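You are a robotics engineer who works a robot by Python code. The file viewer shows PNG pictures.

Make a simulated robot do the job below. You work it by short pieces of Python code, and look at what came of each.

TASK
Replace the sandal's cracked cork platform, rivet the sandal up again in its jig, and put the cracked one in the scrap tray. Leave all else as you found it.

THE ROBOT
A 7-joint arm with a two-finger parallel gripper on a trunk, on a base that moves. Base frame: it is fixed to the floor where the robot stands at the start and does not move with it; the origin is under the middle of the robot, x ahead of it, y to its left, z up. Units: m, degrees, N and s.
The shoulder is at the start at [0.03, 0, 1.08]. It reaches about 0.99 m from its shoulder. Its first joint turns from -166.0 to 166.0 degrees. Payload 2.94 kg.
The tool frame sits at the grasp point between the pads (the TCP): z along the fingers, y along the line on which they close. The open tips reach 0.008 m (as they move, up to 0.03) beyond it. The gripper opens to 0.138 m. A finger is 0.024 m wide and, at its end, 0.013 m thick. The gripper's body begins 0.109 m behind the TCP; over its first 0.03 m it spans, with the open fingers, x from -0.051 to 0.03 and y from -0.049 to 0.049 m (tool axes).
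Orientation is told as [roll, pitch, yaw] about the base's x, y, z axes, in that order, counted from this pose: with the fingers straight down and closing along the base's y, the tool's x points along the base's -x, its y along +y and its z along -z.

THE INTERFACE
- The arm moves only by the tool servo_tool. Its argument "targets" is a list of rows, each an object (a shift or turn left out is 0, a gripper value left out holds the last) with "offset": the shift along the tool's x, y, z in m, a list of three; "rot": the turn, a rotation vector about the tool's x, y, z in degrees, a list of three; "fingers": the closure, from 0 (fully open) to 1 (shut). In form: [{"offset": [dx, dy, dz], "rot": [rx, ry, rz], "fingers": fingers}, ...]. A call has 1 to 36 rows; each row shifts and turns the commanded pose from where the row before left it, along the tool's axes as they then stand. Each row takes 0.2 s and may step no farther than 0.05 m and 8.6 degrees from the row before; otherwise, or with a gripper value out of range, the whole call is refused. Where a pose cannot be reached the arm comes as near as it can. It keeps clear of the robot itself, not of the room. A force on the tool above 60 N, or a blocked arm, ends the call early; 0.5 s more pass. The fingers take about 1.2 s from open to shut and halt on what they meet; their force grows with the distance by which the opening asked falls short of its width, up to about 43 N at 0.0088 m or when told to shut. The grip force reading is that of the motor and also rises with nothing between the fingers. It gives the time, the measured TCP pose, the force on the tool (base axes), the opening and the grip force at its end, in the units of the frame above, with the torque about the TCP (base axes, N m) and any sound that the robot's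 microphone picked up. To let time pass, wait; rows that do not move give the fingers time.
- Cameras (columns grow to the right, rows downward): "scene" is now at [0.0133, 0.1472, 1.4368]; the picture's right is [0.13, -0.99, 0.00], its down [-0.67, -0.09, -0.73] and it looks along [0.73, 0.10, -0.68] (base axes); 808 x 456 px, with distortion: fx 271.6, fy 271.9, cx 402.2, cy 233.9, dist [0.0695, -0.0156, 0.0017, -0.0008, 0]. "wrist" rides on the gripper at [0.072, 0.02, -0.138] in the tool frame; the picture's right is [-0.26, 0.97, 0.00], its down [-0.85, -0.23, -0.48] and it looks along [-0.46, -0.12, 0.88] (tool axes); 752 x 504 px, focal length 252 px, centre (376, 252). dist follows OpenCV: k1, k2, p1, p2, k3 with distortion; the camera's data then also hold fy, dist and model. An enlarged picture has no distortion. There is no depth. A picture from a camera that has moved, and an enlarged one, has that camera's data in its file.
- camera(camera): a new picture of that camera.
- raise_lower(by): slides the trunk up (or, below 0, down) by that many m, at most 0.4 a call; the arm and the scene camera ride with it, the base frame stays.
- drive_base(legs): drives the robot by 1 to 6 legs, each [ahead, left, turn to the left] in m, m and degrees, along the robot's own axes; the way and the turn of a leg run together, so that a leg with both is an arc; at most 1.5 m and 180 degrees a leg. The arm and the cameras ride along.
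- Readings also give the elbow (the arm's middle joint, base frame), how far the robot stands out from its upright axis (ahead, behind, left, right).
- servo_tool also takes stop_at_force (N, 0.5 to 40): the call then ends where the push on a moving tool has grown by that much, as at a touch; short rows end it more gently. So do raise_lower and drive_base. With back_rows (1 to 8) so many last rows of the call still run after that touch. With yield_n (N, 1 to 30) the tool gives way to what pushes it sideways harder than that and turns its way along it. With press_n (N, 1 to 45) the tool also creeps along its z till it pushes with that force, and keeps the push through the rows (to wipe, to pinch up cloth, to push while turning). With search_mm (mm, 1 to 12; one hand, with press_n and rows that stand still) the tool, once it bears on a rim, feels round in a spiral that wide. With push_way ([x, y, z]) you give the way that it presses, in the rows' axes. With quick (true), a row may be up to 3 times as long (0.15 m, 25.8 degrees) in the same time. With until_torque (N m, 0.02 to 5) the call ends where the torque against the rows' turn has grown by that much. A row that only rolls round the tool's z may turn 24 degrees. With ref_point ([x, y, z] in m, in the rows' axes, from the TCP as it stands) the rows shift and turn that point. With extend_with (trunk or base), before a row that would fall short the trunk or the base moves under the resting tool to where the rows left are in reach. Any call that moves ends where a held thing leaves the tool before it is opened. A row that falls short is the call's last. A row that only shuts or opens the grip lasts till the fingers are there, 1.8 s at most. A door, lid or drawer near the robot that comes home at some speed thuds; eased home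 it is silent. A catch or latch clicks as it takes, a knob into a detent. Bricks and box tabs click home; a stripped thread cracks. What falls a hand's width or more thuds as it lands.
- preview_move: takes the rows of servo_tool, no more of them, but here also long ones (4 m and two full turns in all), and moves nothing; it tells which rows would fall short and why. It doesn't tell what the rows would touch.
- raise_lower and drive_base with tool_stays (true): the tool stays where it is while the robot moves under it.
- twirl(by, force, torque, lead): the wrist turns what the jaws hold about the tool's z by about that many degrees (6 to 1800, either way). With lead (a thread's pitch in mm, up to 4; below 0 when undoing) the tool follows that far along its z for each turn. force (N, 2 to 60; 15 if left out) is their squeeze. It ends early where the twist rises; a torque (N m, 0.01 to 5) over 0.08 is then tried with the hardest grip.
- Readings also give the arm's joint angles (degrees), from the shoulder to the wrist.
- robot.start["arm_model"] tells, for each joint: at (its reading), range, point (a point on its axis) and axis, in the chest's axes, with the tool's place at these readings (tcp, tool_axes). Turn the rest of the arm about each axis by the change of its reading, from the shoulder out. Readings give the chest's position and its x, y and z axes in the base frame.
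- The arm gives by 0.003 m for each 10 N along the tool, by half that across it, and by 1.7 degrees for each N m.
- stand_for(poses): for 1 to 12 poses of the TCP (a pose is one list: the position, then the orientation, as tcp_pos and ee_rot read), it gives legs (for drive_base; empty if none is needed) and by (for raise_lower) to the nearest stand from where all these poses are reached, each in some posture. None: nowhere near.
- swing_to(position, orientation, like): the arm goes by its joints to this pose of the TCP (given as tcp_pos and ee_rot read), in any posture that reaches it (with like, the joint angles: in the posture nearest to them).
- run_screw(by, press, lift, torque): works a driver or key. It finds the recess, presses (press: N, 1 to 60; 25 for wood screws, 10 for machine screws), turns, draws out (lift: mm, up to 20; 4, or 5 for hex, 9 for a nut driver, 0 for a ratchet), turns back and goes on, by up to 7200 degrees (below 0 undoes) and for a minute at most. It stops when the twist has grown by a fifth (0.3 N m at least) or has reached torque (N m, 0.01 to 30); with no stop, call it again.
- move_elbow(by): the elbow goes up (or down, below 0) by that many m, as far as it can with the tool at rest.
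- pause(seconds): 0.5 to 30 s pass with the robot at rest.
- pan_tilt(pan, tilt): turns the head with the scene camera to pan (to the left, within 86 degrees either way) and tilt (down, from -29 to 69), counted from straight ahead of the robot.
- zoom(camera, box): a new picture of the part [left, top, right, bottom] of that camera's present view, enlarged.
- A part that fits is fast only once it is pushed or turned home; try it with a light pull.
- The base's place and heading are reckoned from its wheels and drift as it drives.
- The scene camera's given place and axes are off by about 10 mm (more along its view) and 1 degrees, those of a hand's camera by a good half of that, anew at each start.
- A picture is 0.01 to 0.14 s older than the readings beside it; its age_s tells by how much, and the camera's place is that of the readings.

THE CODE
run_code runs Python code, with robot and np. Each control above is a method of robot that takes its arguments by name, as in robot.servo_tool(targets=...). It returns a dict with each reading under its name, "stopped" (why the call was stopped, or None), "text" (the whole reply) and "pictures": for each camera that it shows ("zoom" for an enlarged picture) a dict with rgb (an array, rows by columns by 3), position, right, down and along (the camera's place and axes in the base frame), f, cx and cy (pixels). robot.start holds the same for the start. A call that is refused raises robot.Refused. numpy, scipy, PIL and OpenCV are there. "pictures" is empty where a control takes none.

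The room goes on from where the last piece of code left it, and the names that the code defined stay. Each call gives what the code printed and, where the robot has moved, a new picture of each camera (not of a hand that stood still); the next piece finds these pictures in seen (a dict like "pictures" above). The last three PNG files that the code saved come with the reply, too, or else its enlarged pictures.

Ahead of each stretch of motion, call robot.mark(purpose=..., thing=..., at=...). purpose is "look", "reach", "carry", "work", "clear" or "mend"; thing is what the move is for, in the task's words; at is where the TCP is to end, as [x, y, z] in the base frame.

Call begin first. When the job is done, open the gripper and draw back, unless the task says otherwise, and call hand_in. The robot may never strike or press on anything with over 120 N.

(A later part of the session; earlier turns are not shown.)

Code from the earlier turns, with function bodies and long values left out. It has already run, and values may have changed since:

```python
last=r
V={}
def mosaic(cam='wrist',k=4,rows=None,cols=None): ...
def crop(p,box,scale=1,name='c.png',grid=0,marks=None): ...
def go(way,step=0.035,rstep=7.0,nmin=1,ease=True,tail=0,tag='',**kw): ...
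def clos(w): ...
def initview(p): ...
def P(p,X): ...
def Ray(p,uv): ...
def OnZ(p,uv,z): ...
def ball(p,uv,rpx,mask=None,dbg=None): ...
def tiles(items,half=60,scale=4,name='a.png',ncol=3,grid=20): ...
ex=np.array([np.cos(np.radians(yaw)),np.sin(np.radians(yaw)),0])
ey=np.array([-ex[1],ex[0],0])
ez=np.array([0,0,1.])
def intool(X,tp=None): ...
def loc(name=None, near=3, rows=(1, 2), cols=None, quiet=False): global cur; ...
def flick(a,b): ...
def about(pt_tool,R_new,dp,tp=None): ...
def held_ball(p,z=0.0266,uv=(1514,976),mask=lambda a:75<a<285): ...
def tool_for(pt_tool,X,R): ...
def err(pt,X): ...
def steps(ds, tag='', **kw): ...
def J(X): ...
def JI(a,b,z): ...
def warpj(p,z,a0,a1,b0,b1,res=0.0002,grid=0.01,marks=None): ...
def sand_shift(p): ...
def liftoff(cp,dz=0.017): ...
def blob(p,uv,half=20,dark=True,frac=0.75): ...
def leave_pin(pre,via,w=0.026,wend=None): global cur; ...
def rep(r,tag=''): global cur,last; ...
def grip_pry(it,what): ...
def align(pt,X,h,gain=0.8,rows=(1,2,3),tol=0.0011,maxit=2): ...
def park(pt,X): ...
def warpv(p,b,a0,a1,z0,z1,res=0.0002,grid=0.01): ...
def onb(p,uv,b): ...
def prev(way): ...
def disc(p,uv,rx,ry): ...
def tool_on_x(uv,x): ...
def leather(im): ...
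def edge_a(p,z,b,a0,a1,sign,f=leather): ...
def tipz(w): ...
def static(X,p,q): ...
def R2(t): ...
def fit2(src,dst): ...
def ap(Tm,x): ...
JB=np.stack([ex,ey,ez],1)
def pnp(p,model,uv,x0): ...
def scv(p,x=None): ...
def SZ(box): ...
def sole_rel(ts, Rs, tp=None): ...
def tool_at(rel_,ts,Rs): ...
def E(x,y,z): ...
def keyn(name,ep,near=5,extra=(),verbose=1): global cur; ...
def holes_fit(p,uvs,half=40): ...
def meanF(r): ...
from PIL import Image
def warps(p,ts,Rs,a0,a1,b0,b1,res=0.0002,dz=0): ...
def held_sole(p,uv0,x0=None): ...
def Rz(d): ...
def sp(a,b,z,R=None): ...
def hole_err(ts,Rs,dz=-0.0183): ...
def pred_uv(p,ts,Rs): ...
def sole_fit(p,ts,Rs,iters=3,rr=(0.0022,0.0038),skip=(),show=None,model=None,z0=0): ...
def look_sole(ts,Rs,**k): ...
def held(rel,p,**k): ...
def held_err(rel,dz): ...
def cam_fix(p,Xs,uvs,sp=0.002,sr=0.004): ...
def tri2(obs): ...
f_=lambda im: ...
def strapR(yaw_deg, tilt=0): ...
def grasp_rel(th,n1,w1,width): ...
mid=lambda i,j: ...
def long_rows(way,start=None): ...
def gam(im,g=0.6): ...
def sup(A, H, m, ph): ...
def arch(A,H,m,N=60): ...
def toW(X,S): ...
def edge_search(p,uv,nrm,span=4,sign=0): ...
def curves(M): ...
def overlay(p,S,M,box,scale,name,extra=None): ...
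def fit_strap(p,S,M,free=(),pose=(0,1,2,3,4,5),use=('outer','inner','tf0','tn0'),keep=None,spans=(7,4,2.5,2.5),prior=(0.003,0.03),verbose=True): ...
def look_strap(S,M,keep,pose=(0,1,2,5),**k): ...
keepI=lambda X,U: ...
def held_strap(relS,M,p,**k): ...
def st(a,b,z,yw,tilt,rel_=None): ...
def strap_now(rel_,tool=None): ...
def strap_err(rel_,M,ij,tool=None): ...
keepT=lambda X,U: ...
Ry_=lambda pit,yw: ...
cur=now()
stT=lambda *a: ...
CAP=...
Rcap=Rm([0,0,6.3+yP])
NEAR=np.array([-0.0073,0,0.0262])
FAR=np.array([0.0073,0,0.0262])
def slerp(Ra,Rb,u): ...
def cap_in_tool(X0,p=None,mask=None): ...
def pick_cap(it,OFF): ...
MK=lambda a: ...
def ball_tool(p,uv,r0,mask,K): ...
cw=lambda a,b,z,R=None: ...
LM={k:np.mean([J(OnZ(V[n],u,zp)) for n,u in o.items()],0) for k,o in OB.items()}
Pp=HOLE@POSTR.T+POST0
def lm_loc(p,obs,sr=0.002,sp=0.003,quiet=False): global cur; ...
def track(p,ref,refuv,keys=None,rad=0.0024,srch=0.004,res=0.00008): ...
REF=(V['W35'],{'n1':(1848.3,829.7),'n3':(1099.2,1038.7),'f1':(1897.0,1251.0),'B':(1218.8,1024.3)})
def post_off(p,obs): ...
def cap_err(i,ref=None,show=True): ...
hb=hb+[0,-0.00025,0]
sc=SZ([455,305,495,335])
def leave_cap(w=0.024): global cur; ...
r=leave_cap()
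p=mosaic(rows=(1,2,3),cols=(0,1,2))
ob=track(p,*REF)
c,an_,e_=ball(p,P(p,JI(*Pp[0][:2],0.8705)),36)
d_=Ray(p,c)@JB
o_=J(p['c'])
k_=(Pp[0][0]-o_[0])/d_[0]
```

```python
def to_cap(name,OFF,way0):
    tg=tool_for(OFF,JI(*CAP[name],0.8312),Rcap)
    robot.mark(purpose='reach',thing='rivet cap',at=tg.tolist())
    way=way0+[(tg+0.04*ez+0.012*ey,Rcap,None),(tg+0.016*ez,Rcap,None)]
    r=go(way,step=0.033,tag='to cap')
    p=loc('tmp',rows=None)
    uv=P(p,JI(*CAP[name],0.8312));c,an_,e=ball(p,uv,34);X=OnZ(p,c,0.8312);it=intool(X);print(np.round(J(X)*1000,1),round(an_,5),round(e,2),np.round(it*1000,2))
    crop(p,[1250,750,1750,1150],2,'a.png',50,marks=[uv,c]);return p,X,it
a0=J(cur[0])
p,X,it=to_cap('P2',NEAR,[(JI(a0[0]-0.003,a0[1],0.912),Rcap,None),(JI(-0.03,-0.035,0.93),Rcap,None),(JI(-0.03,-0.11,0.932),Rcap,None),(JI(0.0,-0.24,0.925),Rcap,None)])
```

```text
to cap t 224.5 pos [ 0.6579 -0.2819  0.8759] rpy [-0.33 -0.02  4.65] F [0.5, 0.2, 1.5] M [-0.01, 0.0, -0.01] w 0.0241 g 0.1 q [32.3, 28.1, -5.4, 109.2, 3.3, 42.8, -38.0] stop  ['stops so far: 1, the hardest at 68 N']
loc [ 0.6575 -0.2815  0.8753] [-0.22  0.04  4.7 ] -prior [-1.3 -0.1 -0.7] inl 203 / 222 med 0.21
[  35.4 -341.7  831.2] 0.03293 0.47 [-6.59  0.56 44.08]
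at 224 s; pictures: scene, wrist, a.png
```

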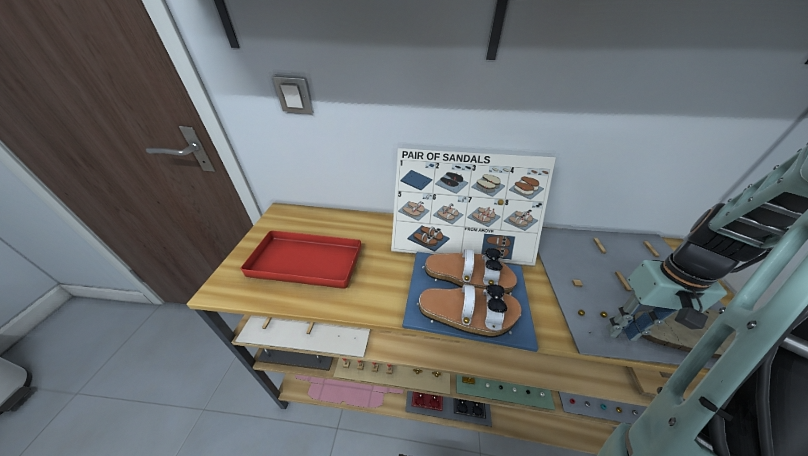

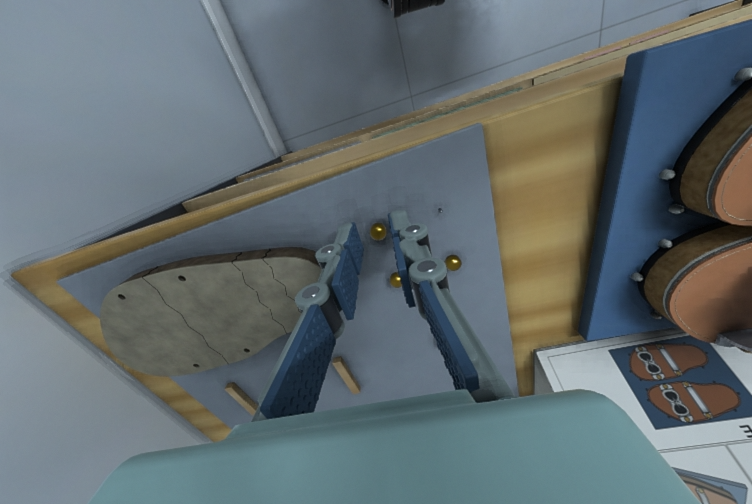

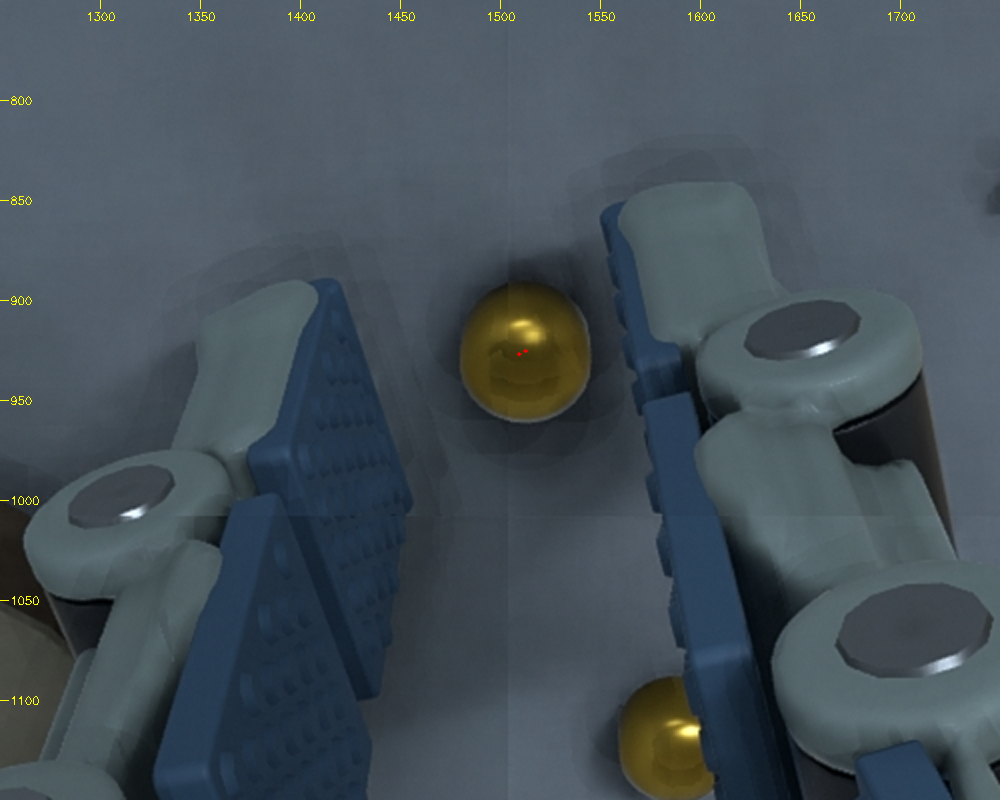

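```python
def take_cap(X,it,OFF):
    r=pick_cap(it,OFF)
    p=loc('tmp',rows=None)
    c,an_,e=ball(p,P(p,X),36);it=intool(OnZ(p,c,0.8312));print('before grip',np.round(it*1000,2))
    if abs(it[0]-OFF[0])>0.0016 or abs(it[1])>0.003 or it[2]>0.0275: return None,it
    r=robot.servo_tool(targets=[{'offset':[float(np.clip(it[0]-OFF[0],-0.0006,0.0006)),float(it[1]*0.7),0.0003],'fingers':clos(0.003)},{'fingers':clos(0.003)}]);rep(r,'grip')
    if not 0.0122<r['grip_width']<0.0142: return None,it
    p=loc('tmp',rows=None)
    zc=intool(X)[2];hb=held_ball(p,z=zc,uv=(1510,970) if OFF[0]<0 else (1490,898))+[0,-0.00025,0];print('held',np.round(hb*1000,2),'by map',np.round(intool(X)*1000,2))
    return hb,it
hb,it=take_cap(X,it,NEAR)
if hb is not None:
    B_=Pp[1];a0=J(cur[0]+cur[1]@hb)
    robot.mark(purpose='carry',thing='rivet cap',at=tool_for(hb,JI(B_[0],B_[1],0.8705),Rcap).tolist())
    steps([0.002*ez,0.004*ez],tag='lift',stop_at_force=6)
    way=[cw(a0[0],a0[1],0.855),cw(0.02,-0.31,0.882),cw(-0.015,-0.2,0.90),cw(-0.026,-0.11,0.90),cw(B_[0]-0.007,B_[1]-0.003,0.891),cw(B_[0]-0.0035,B_[1],0.881)]
    r=go(way,step=0.03,tag='carry')
    p=mosaic();initview(p);V['B1']=p;p['tool']=cur
    crop(p,[900,600,2500,1700],0.8,'a.png',100,marks=[P(p,JI(*x)) for x in LM.values()])
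    ks=['n1','n3','n4','f1','f5','D']
    tiles([(p,P(p,JI(*LM[k])),[P(p,JI(*LM[k]))]) for k in ks],half=28,scale=6,ncol=3,grid=10,name='c.png')
    print({k:np.round(P(p,JI(*LM[k])),1).tolist() for k in ks})
```

```text
down t 226.2 pos [ 0.6585 -0.2818  0.8584] rpy [-0.43 -0.09  4.62] F [-0.6, 0.5, 0.6] M [0.02, -0.02, 0.02] w 0.0241 g 0.1 q [32.4, 30.0, -5.2, 109.7, 3.5, 40.3, -38.1] stop stopped in row 5: the force on the tool changed by as much a ['stops so far: 1, the hardest at 68 N']
loc [ 0.6578 -0.2813  0.8572] [-0.37 -0.04  4.67] -prior [-0.8 -0.4 -0.5] inl 159 / 183 med 0.3
before grip [-6.06  0.53 25.99]
grip t 227.2 pos [ 0.6584 -0.2814  0.8585] rpy [-0.44 -0.09  4.62] F [-0.2, -0.4, -0.1] M [0.03, 0.0, 0.01] w 0.0131 g 35.7 q [32.4, 30.0, -5.2, 109.8, 3.5, 40.3, -38.0] stop  ['stops so far: 1, the hardest at 68 N']
loc [ 0.6582 -0.2813  0.8573] [-0.36 -0.    4.78] -prior [-0.4 -0.8 -0.5] inl 154 / 177 med 0.3
held [-6.38  0.17 26.08] by map [-5.83  0.43 26.08]
lift t 228.1 pos [ 0.6573 -0.2808  0.8636] rpy [-0.41  0.01  4.69] F [0.2, -1.2, -0.2] M [-0.02, -0.01, 0.0] w 0.0131 g 35.5 q [32.3, 29.3, -5.3, 109.8, 3.4, 40.9, -38.0] stop  ['stops so far: 1, the hardest at 68 N']
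carry t 230.9 pos [ 0.5783 -0.0103  0.9086] rpy [0.17 0.04 4.42] F [-0.2, 0.5, 0.0] M [-0.01, 0.0, 0.0] w 0.0131 g 35.2 q [6.6, 6.7, 6.7, 134.8, -1.0, 38.6, 2.8] stop  ['stops so far: 1, the hardest at 68 N']
{'n1': [2134.0, 763.3], 'n3': [1331.2, 981.9], 'n4': [1297.7, 1174.8], 'f1': [2119.0, 1209.2], 'f5': [1416.8, 1322.4], 'D': [1600.7, 1295.2]}
at 231 s; pictures: scene, wrist, a.png, c.png
```

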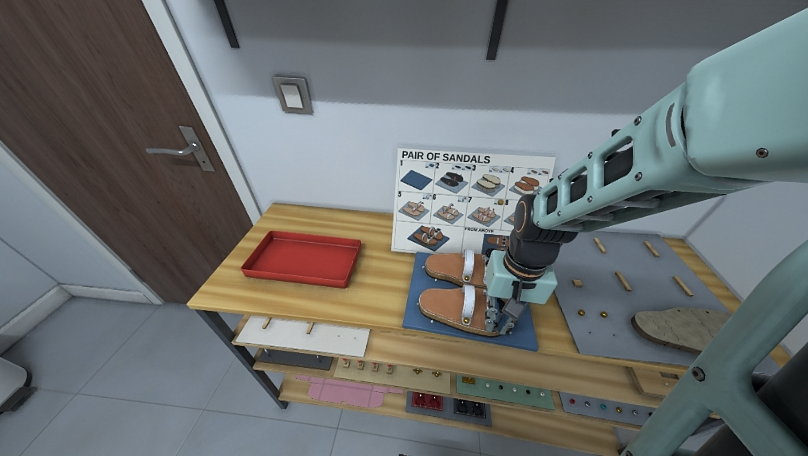

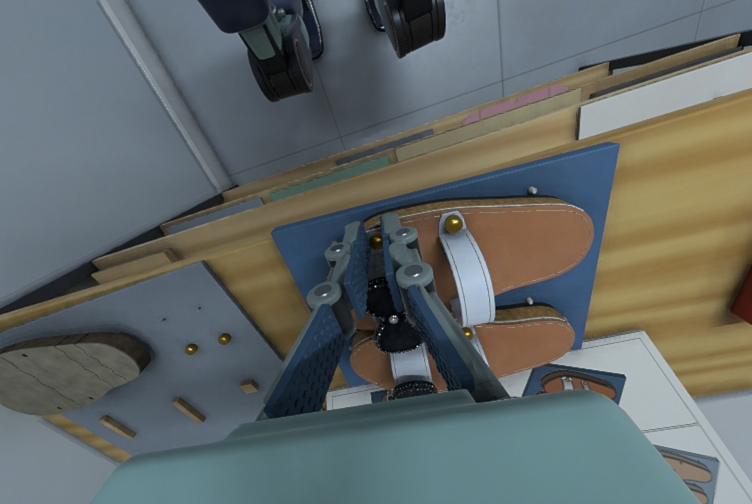

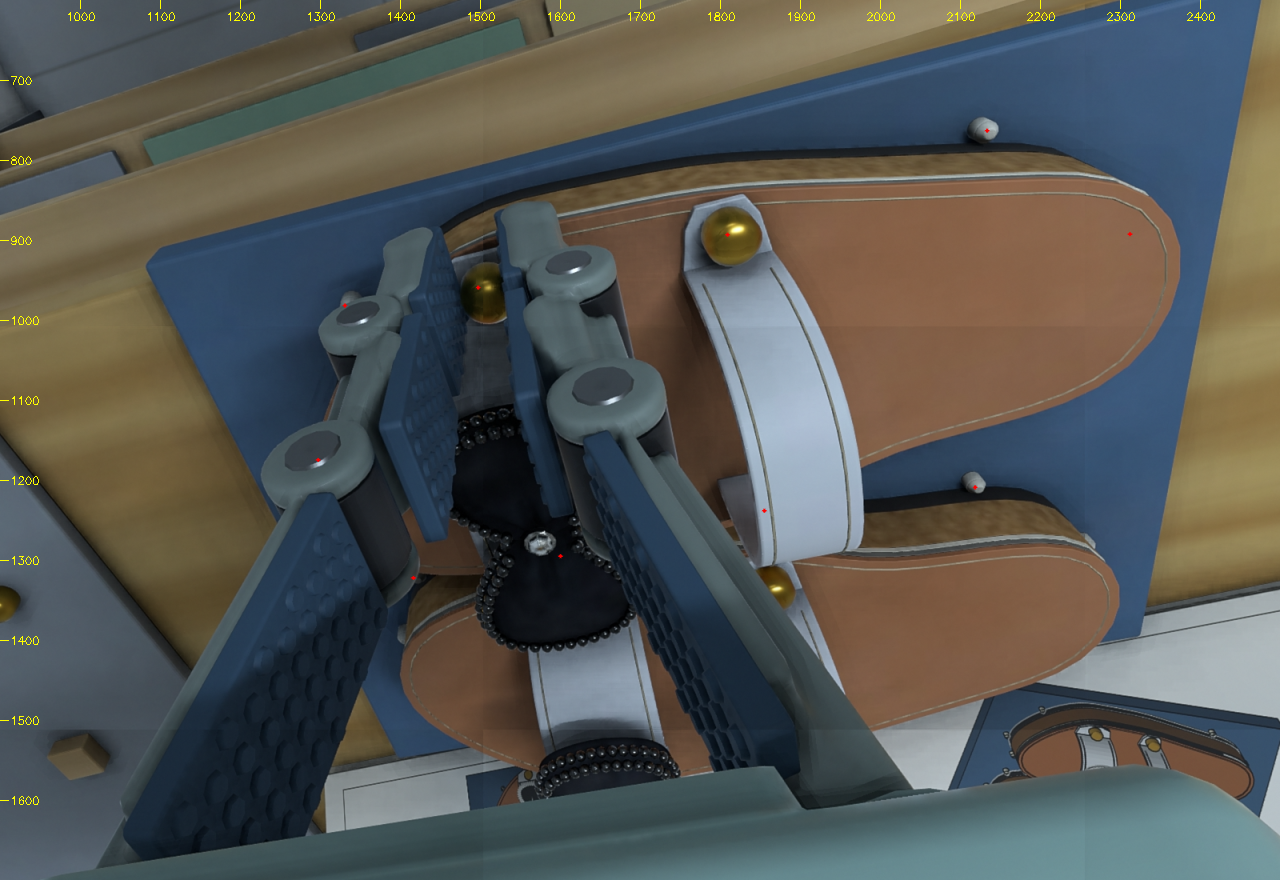

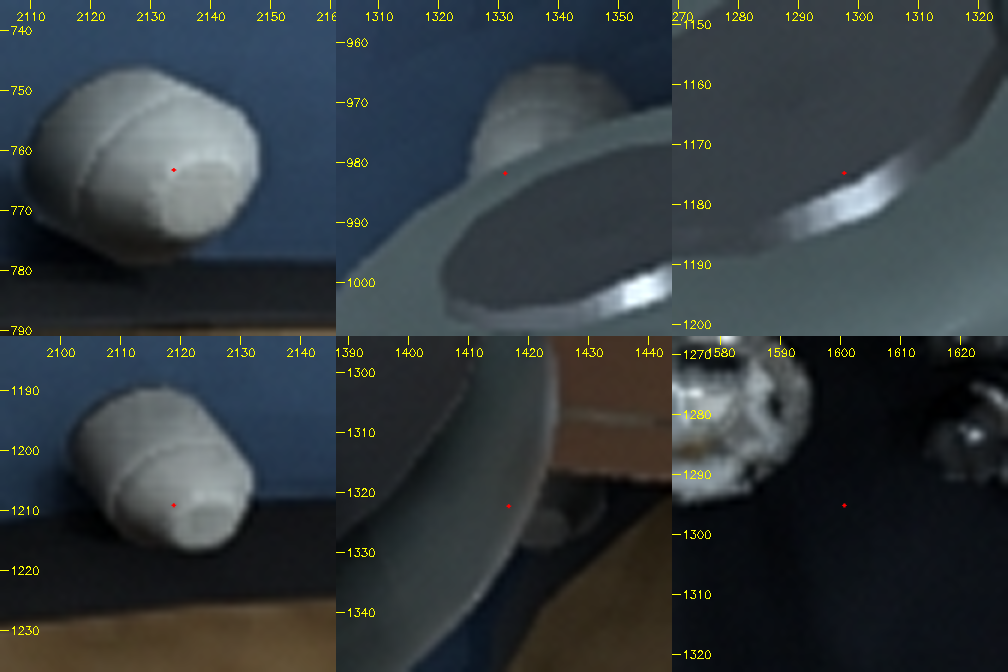

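```python
LM['cA']=np.array([Pp[0][0],Pp[0][1]+0.00013,0.87053])
uj=(855,983);LM['jc']=J(OnZ(V['W35'],uj,0.8355))
ob={'n1':(2138.3,768.2),'f1':(2124.0,1211.6),'f5':(1423.5,1326)}
ob['cA']=ball(p,(1813,895),36)[0]
lm_loc(p,ob)
ob.update(track(p,V['W35'],{'jc':uj},rad=0.004));lm_loc(p,ob)
REFB=(p,{k:ob[k] for k in ['n1','f1','jc']})
hb2=held_ball(p,z=0.0264,uv=(1510,970))+[0,-0.00025,0];print(hb*1000,hb2*1000);hb=hb2
offB=np.array([-0.00007,0.00015,0])
e=J(cur[0]+cur[1]@hb)-Pp[1]-offB;print(e*1000)
tiles([(p,u,[u]) for u in ob.values()],half=25,scale=5,ncol=len(ob),grid=10,name='c.png')
```

```text
lm [-21.15 -64.7  908.57] [0.11 0.14 4.25] -prior [-1.5 -1.   0.4] res {'n1': 0.6, 'f1': 0.2, 'f5': 0.5, 'cA': 0.7}
lm [-20.69 -64.57 907.84] [0.13 0.03 4.33] -prior [-1.  -0.8 -0.4] res {'n1': 1.4, 'f1': 0.6, 'f5': 2.4, 'cA': 0.3, 'jc': 1.9}
[-6.38477448  0.16569357 26.08293503] [-6.71097244  0.44033627 26.4       ]
[-3.63237738  2.88353302  9.75015465]
at 231 s; pictures: c.png
```

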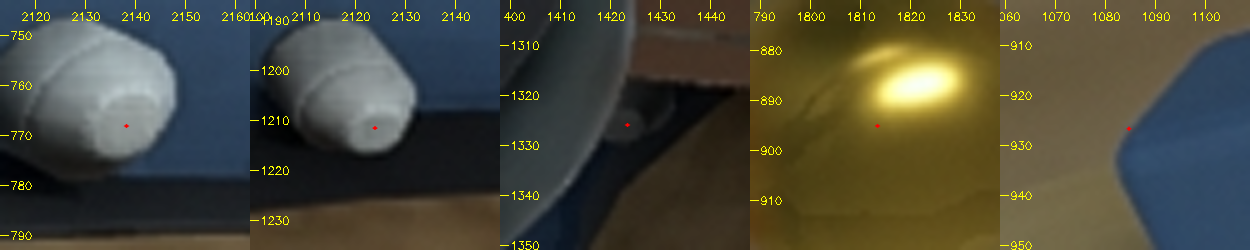

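```python
ob.pop('jc');initview(p);lm_loc(p,ob)
uj=(1085,932);LM['jc']=J(OnZ(p,uj,0.8350));REFB=(p,{'n1':ob['n1'],'f1':ob['f1'],'jc':uj})
hb=np.array([-0.0066,0.0002,0.0264])
def cap_err2(i,ref,off,caps=('cA',),show=True,**k):
    p=mosaic(rows=(0,1,2,3));initview(p);ob=track(p,*ref,**k);lm_loc(p,ob,quiet=True)
    for kk in caps: ob[kk]=ball(p,P(p,JI(*LM[kk])),0.00665/np.linalg.norm(JI(*LM[kk])-p['c'])*p['f'])[0]
    initview(p);lm_loc(p,ob);V['tmp']=p
    e=J(cur[0]+cur[1]@hb)-Pp[i]-off;print('cap centre - post tip',np.round(e*1000,2))
    if show: tiles([(p,u,[u]) for u in ob.values()],half=20,scale=5,ncol=len(ob),grid=10,name='c.png')
    return p,e,ob
e=J(cur[0]+cur[1]@hb)-Pp[1]-offB;print(e*1000)
d=JB@np.array([-e[0]*0.88,-e[1]+0.0015,0.0068-e[2]])
r=steps([d*0.5,d*0.35,d*0.15],tag='align',stop_at_force=3.5)
p,e,ob=cap_err2(1,REFB,offB)
sc=SZ([480,305,525,340]); Image.fromarray(sc['rgb']).save('b.png')
```

```text
lm [-21.15 -64.7  908.57] [0.11 0.14 4.25] -prior [-1.5 -1.   0.4] res {'n1': 0.6, 'f1': 0.2, 'f5': 0.5, 'cA': 0.7}
[-4.26472413  2.49762064 10.46380942]
align t 231.7 pos [ 0.5821 -0.0126  0.9036] rpy [0.12 0.06 4.27] F [0.0, 0.1, 0.3] M [0.03, -0.01, 0.0] w 0.0131 g 34.9 q [6.7, 7.8, 6.5, 134.3, -1.2, 38.0, 2.6] stop  ['stops so far: 1, the hardest at 68 N']
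lm [-16.84 -66.36 904.51] [0.11 0.09 4.21] -prior [-1.6 -0.3  1.2] res {'n1': 0.5, 'f1': 0.2, 'jc': 0.3, 'cA': 0.5}
cap centre - post tip [0.07 0.83 6.41]
at 232 s; pictures: scene, wrist, c.png, b.png
```

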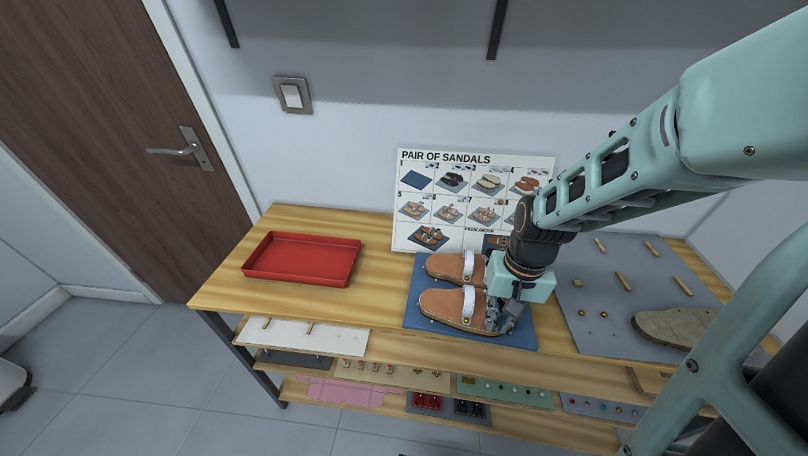

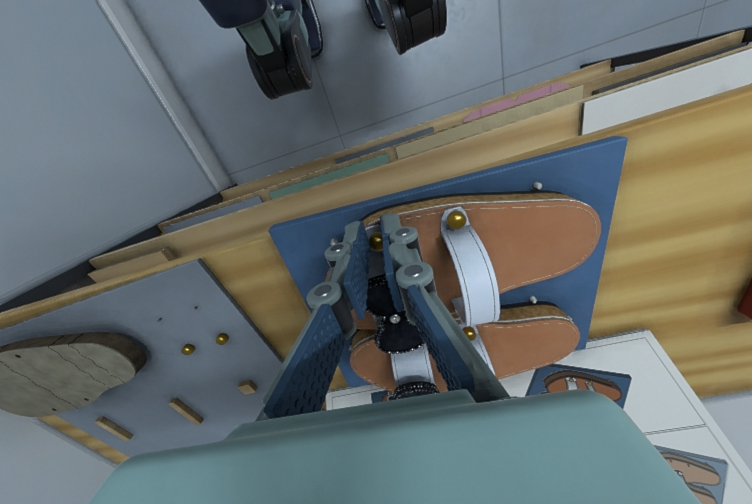

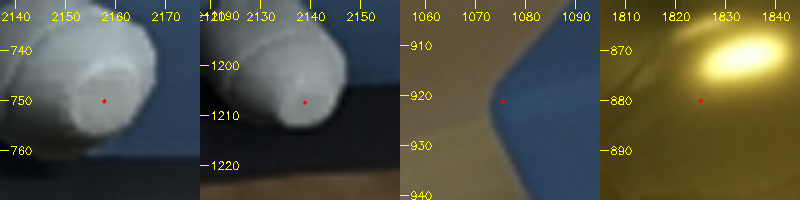

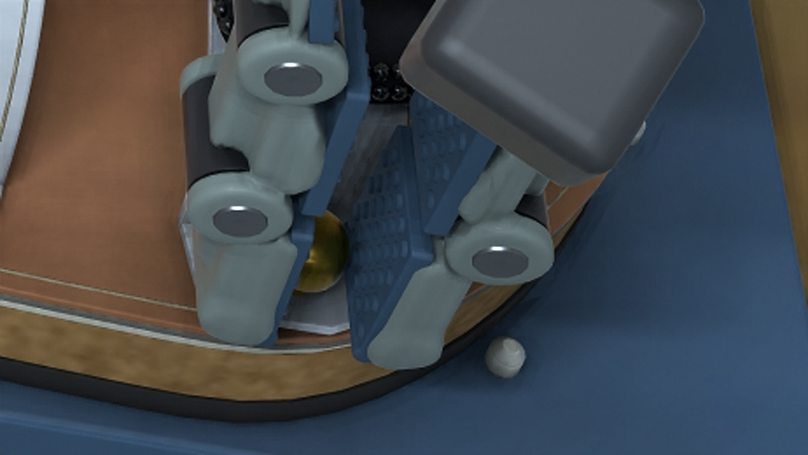

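```python
def onto(e,i,ref,off,caps,**k):
    r=steps([-e[0]*ex-e[1]*ey-0.0004*ez,-0.0008*ez,-0.001*ez,-0.0012*ez,-0.0015*ez,-0.0015*ez],tag='on',stop_at_force=4)
    return cap_err2(i,ref,off,caps,**k)
def press_home(e):
    robot.mark(purpose='work',thing='press the rivet cap home',at=(cur[0]-0.003*ez).tolist())
    r=robot.servo_tool(targets=[{'offset':(cur[1].T@(-0.6*e[0]*ex-0.6*e[1]*ey)).tolist()}]+[{'offset':[0,0,0]}]*5,press_n=18);rep(r,'press');return 'snap' in r['text']
p,e,ob=onto(e,1,REFB,offB,('cA',))
if np.hypot(*e[:2])<0.0008 and e[2]<0.0035:
    snapped=press_home(e);print('snapped',snapped)
    p,e,ob=cap_err2(1,REFB,offB)
sc=SZ([480,305,525,340]); Image.fromarray(sc['rgb']).save('b.png')
```

```text
on t 233.2 pos [ 0.5832 -0.0129  0.8959] rpy [0.07 0.08 4.41] F [-0.3, 0.0, 0.2] M [0.03, 0.02, -0.01] w 0.0131 g 34.9 q [6.7, 8.9, 6.4, 134.7, -1.4, 36.6, 2.6] stop  ['stops so far: 1, the hardest at 68 N']
lm [-17.2  -67.32 896.99] [0.12 0.11 4.27] -prior [-2.2 -0.3  0.6] res {'n1': 0.4, 'f1': 0.1, 'jc': 0.4, 'cA': 0.6}
cap centre - post tip [-0.3  -0.12 -1.11]
press t 234.6 pos [ 0.5812 -0.0138  0.8961] rpy [ 0.   -0.07  4.37] F [-4.5, -0.3, 16.2] M [-0.01, -0.03, -0.02] w 0.0131 g 34.9 q [6.6, 9.0, 6.4, 134.7, -1.5, 36.3, 2.8] stop  ['mean force: [-4.62, -0.48, 18.48]', 'heard: snap', 'stops so far: 1, the hardest at 68 N']
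snapped True
lm [-17.2  -67.28 896.53] [ 0.06 -0.06  4.25] -prior [-1.2  0.2  0.2] res {'n1': 0.7, 'f1': 0.2, 'jc': 0.5, 'cA': 0.8}
cap centre - post tip [-0.22 -0.1  -1.55]
at 235 s; pictures: scene, wrist, c.png, b.png
```

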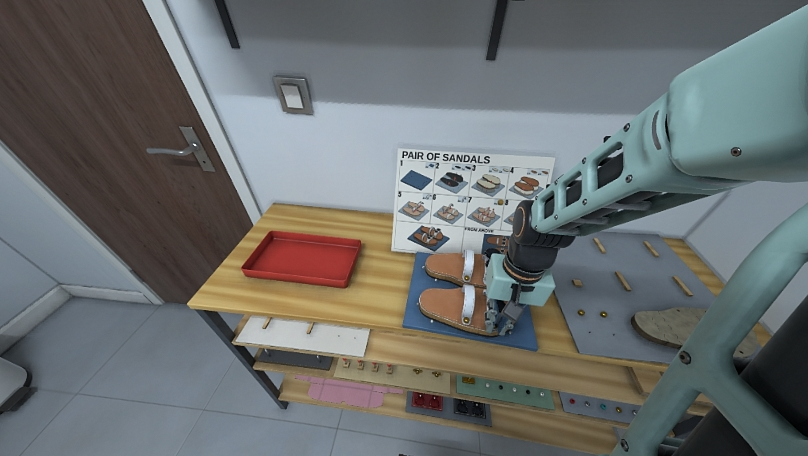

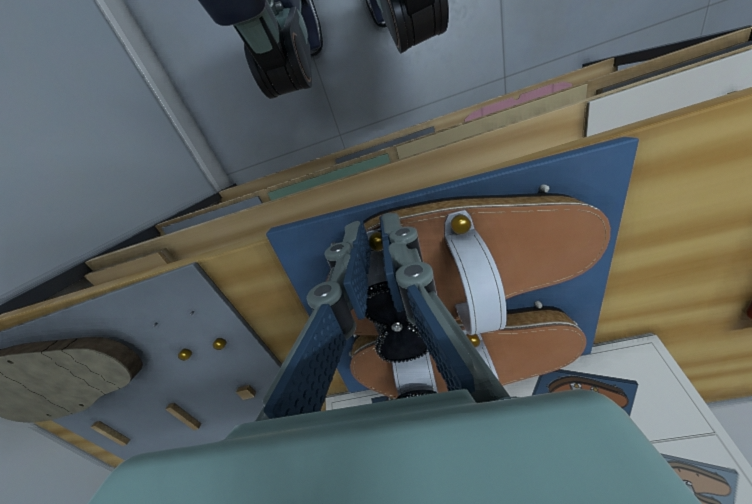

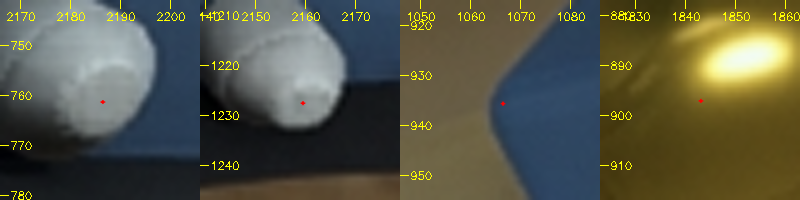

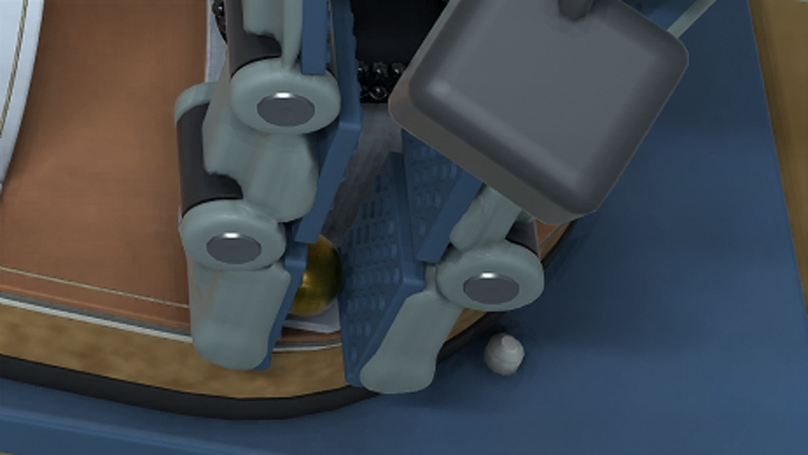

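```python
def leave_cap(w=0.024):
    t0_,R0_=cur;F=meanF(last)
    robot.mark(purpose='clear',thing='riveted cap',at=(t0_+0.03*ez).tolist())
    d=np.array([F[0]*0.00013,F[1]*0.00013,max(F[2]-1,0)*0.00036])
    r=robot.servo_tool(targets=[{'offset':(R0_.T@d).tolist()},{'offset':[0,0,-0.0005],'fingers':clos(w)},{'fingers':clos(w)}]);rep(r,'release')
    return r
r=leave_cap()
p=mosaic();initview(p);ob=track(p,*REFB);lm_loc(p,ob);V['capB']=p
def cap_height(p,i):
    c,an_,e_=ball(p,P(p,JI(*Pp[i][:2],0.8705)),36);d_=Ray(p,c)@JB;o_=J(p['c']);k_=(Pp[i][0]-o_[0])/d_[0];X_=o_+k_*d_;print('cap on post axis',np.round(X_*1000,2),np.round(Pp[i]*1000,2));return X_
LM['cB']=cap_height(p,1)
Image.fromarray(gam(crop(p,[1300,800,1750,1100],2.4,None,50))).save('b.png')
a0=J(cur[0])
p,X,it=to_cap('P4',FAR,[(JI(a0[0]-0.004,a0[1],0.912),Rcap,None),(JI(-0.028,-0.10,0.93),Rcap,None),(JI(-0.01,-0.17,0.932),Rcap,None),(JI(0.06,-0.27,0.925),Rcap,None)])
```

```text
release t 235.5 pos [ 0.5814 -0.0138  0.8965] rpy [ 0.   -0.06  4.36] F [-0.7, 0.0, 3.1] M [-0.01, -0.01, 0.02] w 0.0237 g 0.0 q [6.6, 8.8, 6.4, 134.8, -1.5, 36.3, 2.7] stop  ['stops so far: 1, the hardest at 68 N']
lm [-17.14 -67.48 896.88] [ 0.11 -0.11  4.26] -prior [-1.3  0.   0.2] res {'n1': 0.0, 'f1': 0.1, 'jc': 0.1}
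cap on post axis [-10.28 -67.34 870.37] [-10.28 -67.33 871.69]
to cap t 238.3 pos [ 0.7199 -0.2719  0.8723] rpy [0.25 0.11 4.28] F [-0.1, -0.7, -0.1] M [-0.02, 0.02, 0.02] w 0.0242 g 0.4 q [29.5, 34.8, -4.1, 97.8, 3.4, 47.7, -33.2] stop  ['stops so far: 1, the hardest at 68 N']
loc [ 0.7195 -0.2726  0.8724] [0.21 0.08 4.23] -prior [-1.3 -0.3  0. ] inl 284 / 292 med 0.17
[  85.3 -338.9  831.2] 0.03415 0.52 [ 6.16  0.47 41.22]
at 238 s; pictures: scene, wrist, b.png, a.png
```

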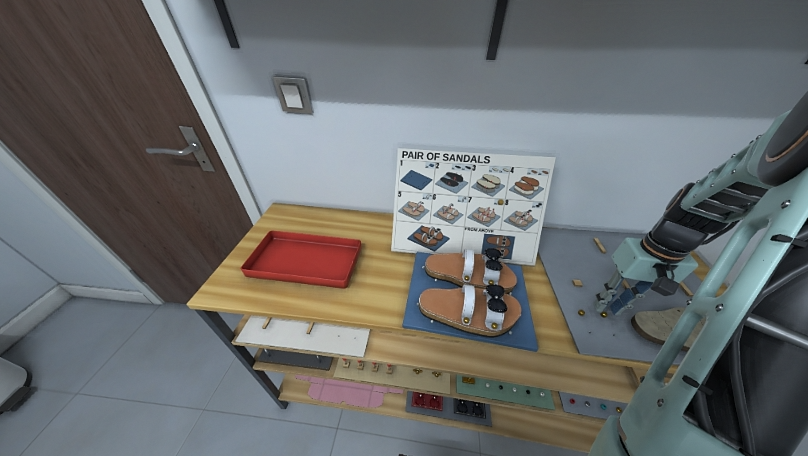

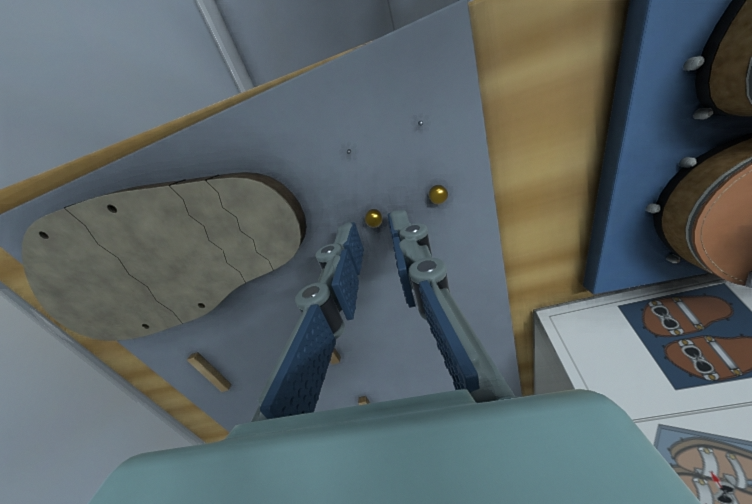

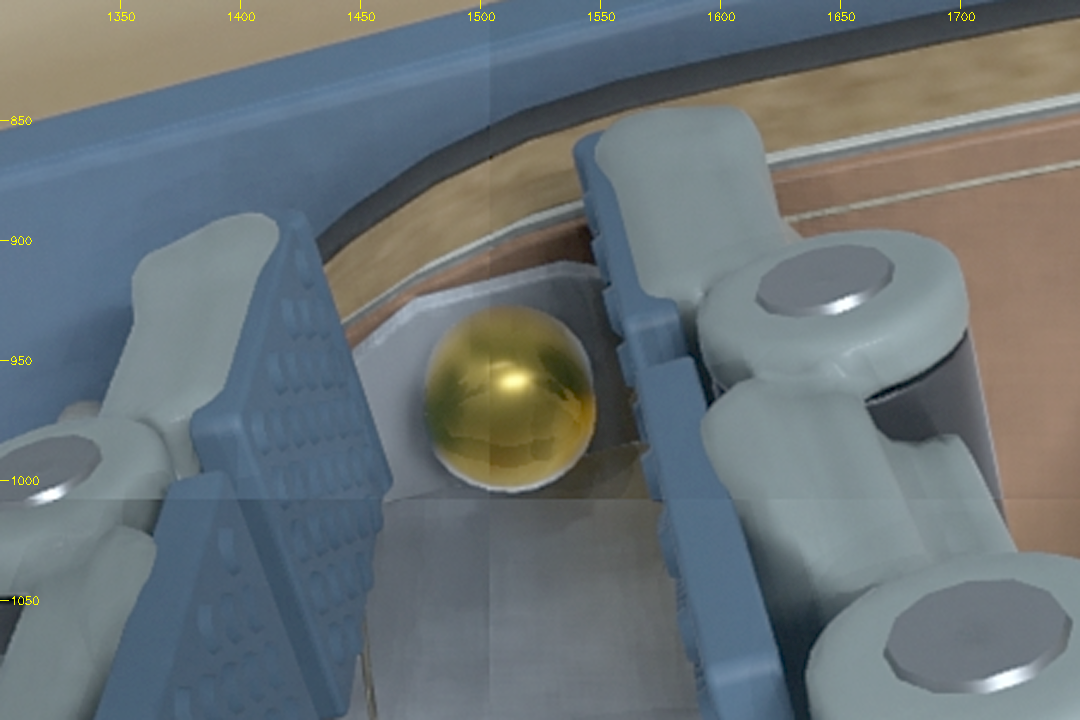

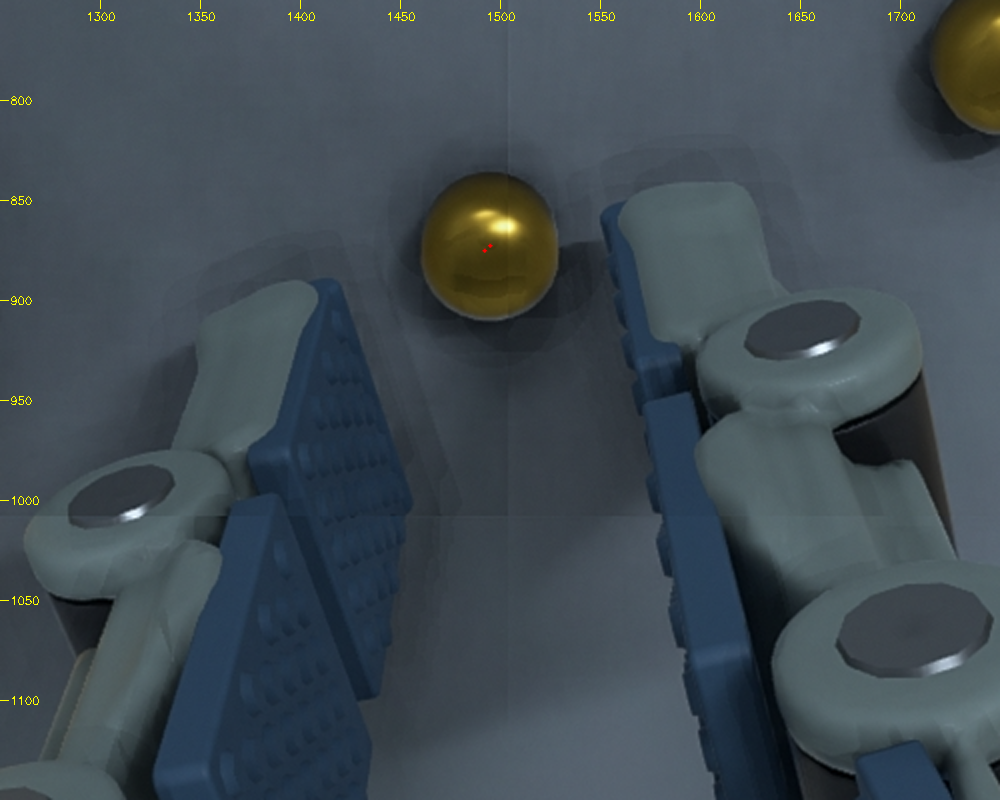

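```python
FAR=np.array([0.0068,0,0.0262])
hb,it=take_cap(X,it+[0.0006,0,0],FAR)
if hb is not None:
    D_=Pp[3];a0=J(cur[0]+cur[1]@hb)
    robot.mark(purpose='carry',thing='rivet cap',at=tool_for(hb,JI(D_[0],D_[1],0.8705),Rcap).tolist())
    steps([0.002*ez,0.004*ez],tag='lift',stop_at_force=6)
    way=[cw(a0[0],a0[1],0.855),cw(0.086,-0.30,0.89),cw(0.087,-0.18,0.922),cw(D_[0]+0.0065,-0.10,0.922),cw(D_[0]+0.006,D_[1],0.905),cw(D_[0]+0.005,D_[1],0.883)]
    r=go(way,step=0.03,tag='carry')
    p=mosaic();initview(p);V['D1']=p;p['tool']=cur
    crop(p,[700,200,2600,1600],0.7,'a.png',100,marks=[P(p,JI(*x)) for x in LM.values()])
    ks=['n1','n3','n4','f1','f5','C','cA','cB']
    tiles([(p,P(p,JI(*LM[k])),[P(p,JI(*LM[k]))]) for k in ks],half=28,scale=6,ncol=4,grid=10,name='c.png')
    print({k:np.round(P(p,JI(*LM[k])),1).tolist() for k in ks})
```

```text
down t 239.9 pos [ 0.7195 -0.27    0.8575] rpy [-0.04 -0.07  4.33] F [0.6, -0.1, 0.3] M [0.0, 0.0, -0.01] w 0.0229 g 0.0 q [29.1, 36.0, -4.1, 98.7, 3.3, 45.4, -32.9] stop stopped in row 5: the force on the tool changed by as much a ['stops so far: 1, the hardest at 68 N']
loc [ 0.7194 -0.2706  0.8576] [-0.14 -0.04  4.25] -prior [-1.1 -0.2  0.1] inl 194 / 212 med 0.22
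before grip [ 6.29 -1.22 26.37]
grip t 240.3 pos [ 0.72   -0.2709  0.8568] rpy [-0.04  0.01  4.3 ] F [-0.1, 1.1, 0.4] M [0.0, 0.02, -0.01] w 0.013 g 19.8 q [29.3, 36.1, -4.1, 98.4, 3.3, 45.6, -33.1] stop  ['stops so far: 1, the hardest at 68 N']
loc [ 0.7197 -0.2721  0.8577] [-0.08  0.05  4.26] -prior [-1.2 -0.7  1. ] inl 203 / 221 med 0.22
held [ 6.12 -0.05 26.53] by map [ 6.45  0.19 26.53]
lift t 241.2 pos [ 0.7229 -0.2706  0.8641] rpy [-0.17 -0.05  4.47] F [-0.5, -0.1, -0.2] M [0.0, -0.01, 0.0] w 0.013 g 36.2 q [29.2, 35.5, -4.2, 97.9, 3.2, 46.6, -32.9] stop  ['stops so far: 1, the hardest at 68 N']
carry t 244.3 pos [ 0.6913 -0.0082  0.9118] rpy [ 0.18 -0.01  4.39] F [0.3, -0.3, 0.2] M [-0.02, 0.01, 0.0] w 0.013 g 36.7 q [2.7, 20.7, 1.6, 113.8, -0.5, 45.5, 0.9] stop  ['stops so far: 1, the hardest at 68 N']
{'n1': [2192.6, 50.2], 'n3': [1152.7, 427.6], 'n4': [1134.2, 741.5], 'f1': [2157.3, 795.7], 'f5': [1297.6, 969.2], 'C': [1826.5, 750.1], 'cA': [1754.0, 129.4], 'cB': [1334.8, 254.2]}
at 244 s; pictures: scene, wrist, a.png, c.png
```

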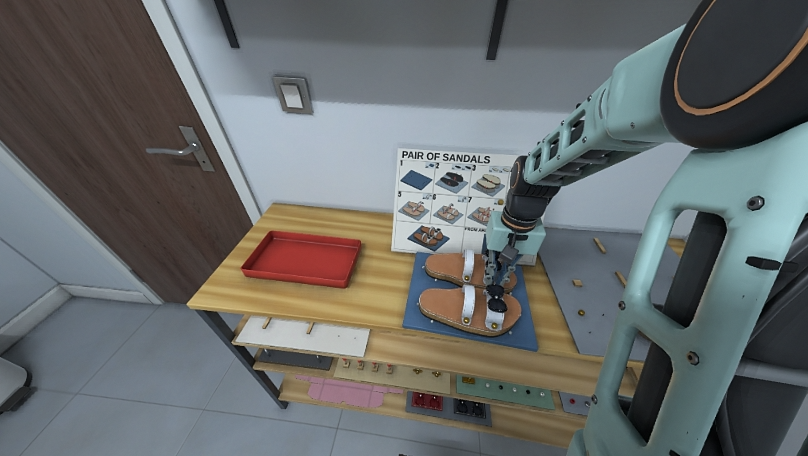

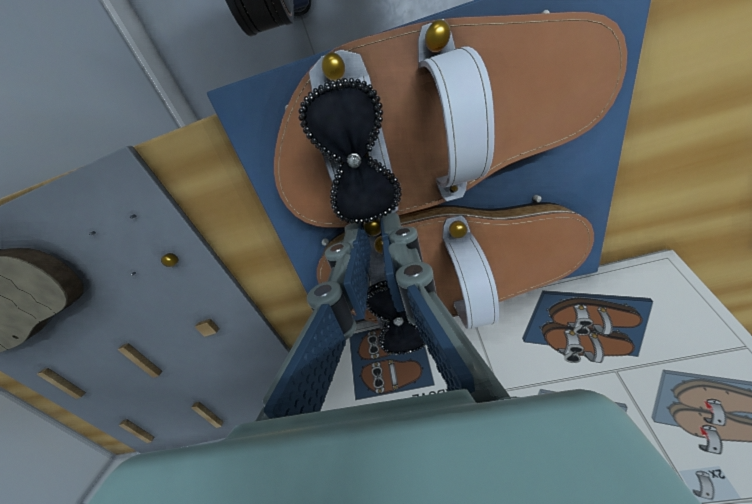

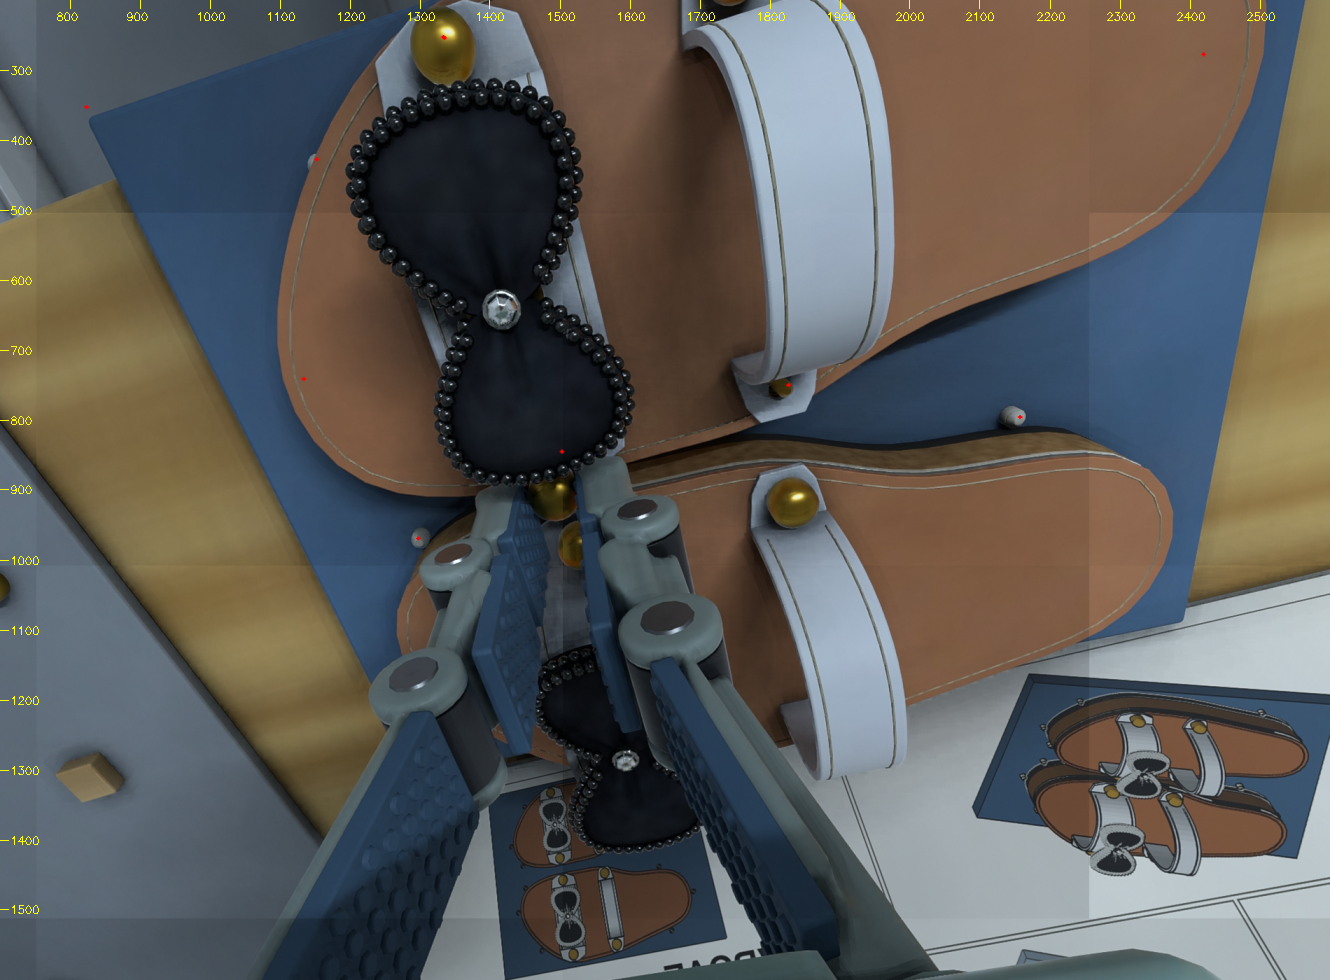

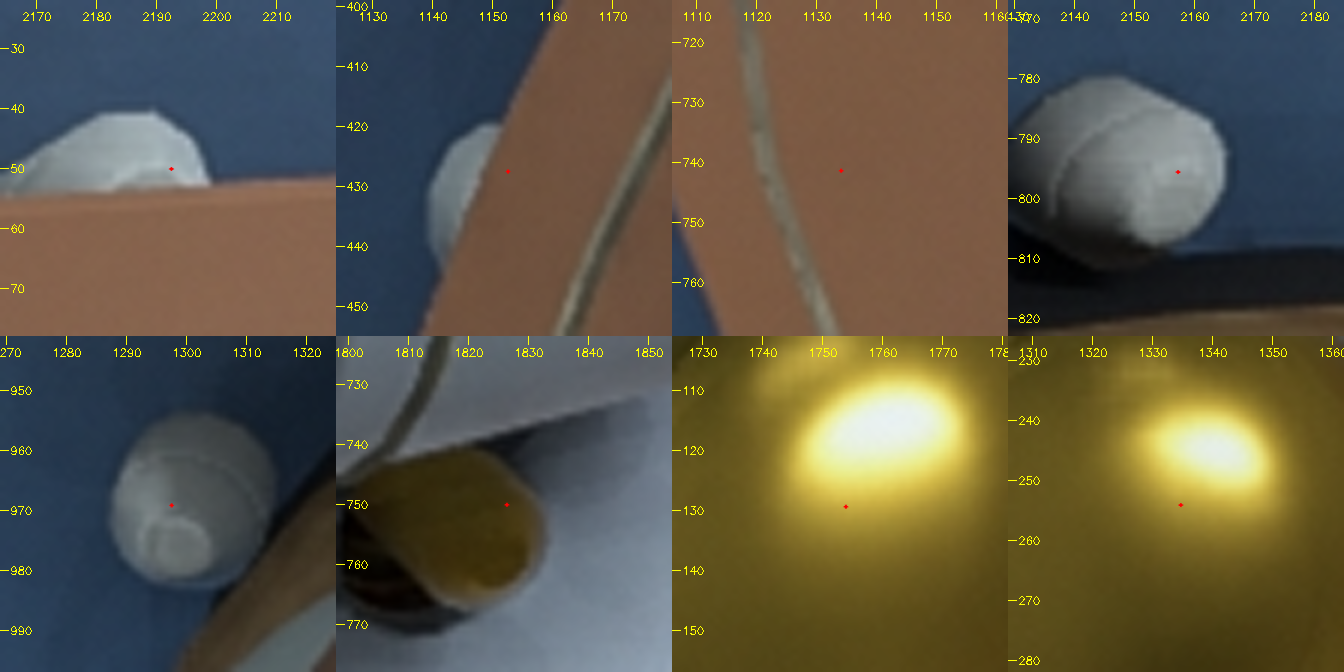

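```python
ob={'f1':(2155.2,801.8),'f5':(1298.8,976.0),'C':(1824.5,757.5)}
lm_loc(p,ob)
for kk in ('cA','cB'): ob[kk]=ball(p,P(p,JI(*LM[kk])),0.00665/np.linalg.norm(JI(*LM[kk])-p['c'])*p['f']*1.1)[0]
initview(p);lm_loc(p,ob);c1=cur
e=J(cur[0]+cur[1]@hb)-Pp[3]-offB;print(e*1000)
q=loc('tmp',rows=None);print(J(cur[0])*1000);cur=c1
hb2=held_ball(p,z=hb[2],uv=(1490,900),mask=lambda a:60<a<195);print(hb*1000,hb2*1000)
Image.fromarray(gam(crop(p,[1380,800,1640,1040],4,None,20,marks=[P(p,cur[0]+cur[1]@(hb+[0.00665*np.cos(t_),0.00665*np.sin(t_),0])) for t_ in np.linspace(0,6.28,24)]))).save('a.png')
tiles([(p,u,[u]) for u in ob.values()],half=55,scale=2.4,ncol=len(ob),grid=20,name='c.png')
REFD=(p,{k:ob[k] for k in ['f1','f5']})
```

```text
lm [ 91.94 -74.02 911.04] [0.25 0.05 4.33] -prior [-1.4  0.3  0.1] res {'f1': 0.2, 'f5': 0.4, 'C': 0.5}
lm [ 91.78 -73.99 910.97] [ 0.25 -0.07  4.31] -prior [-1.6  0.3 -0. ] res {'f1': 0.3, 'f5': 0.3, 'C': 1.0, 'cA': 0.7, 'cB': 0.8}
[ 4.0944815  -3.46608234 12.75069302]
loc [ 0.6904 -0.0081  0.911 ] [ 0.2  -0.01  4.25] -prior [-1.8  0.5  0.1] inl 194 / 207 med 0.29
[ 91.60901126 -73.77071748 911.03320445]
[ 6.12102835 -0.05178429 26.52660736] [ 5.86675076 -0.05754561 26.52660736]
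at 244 s; pictures: a.png, c.png
```

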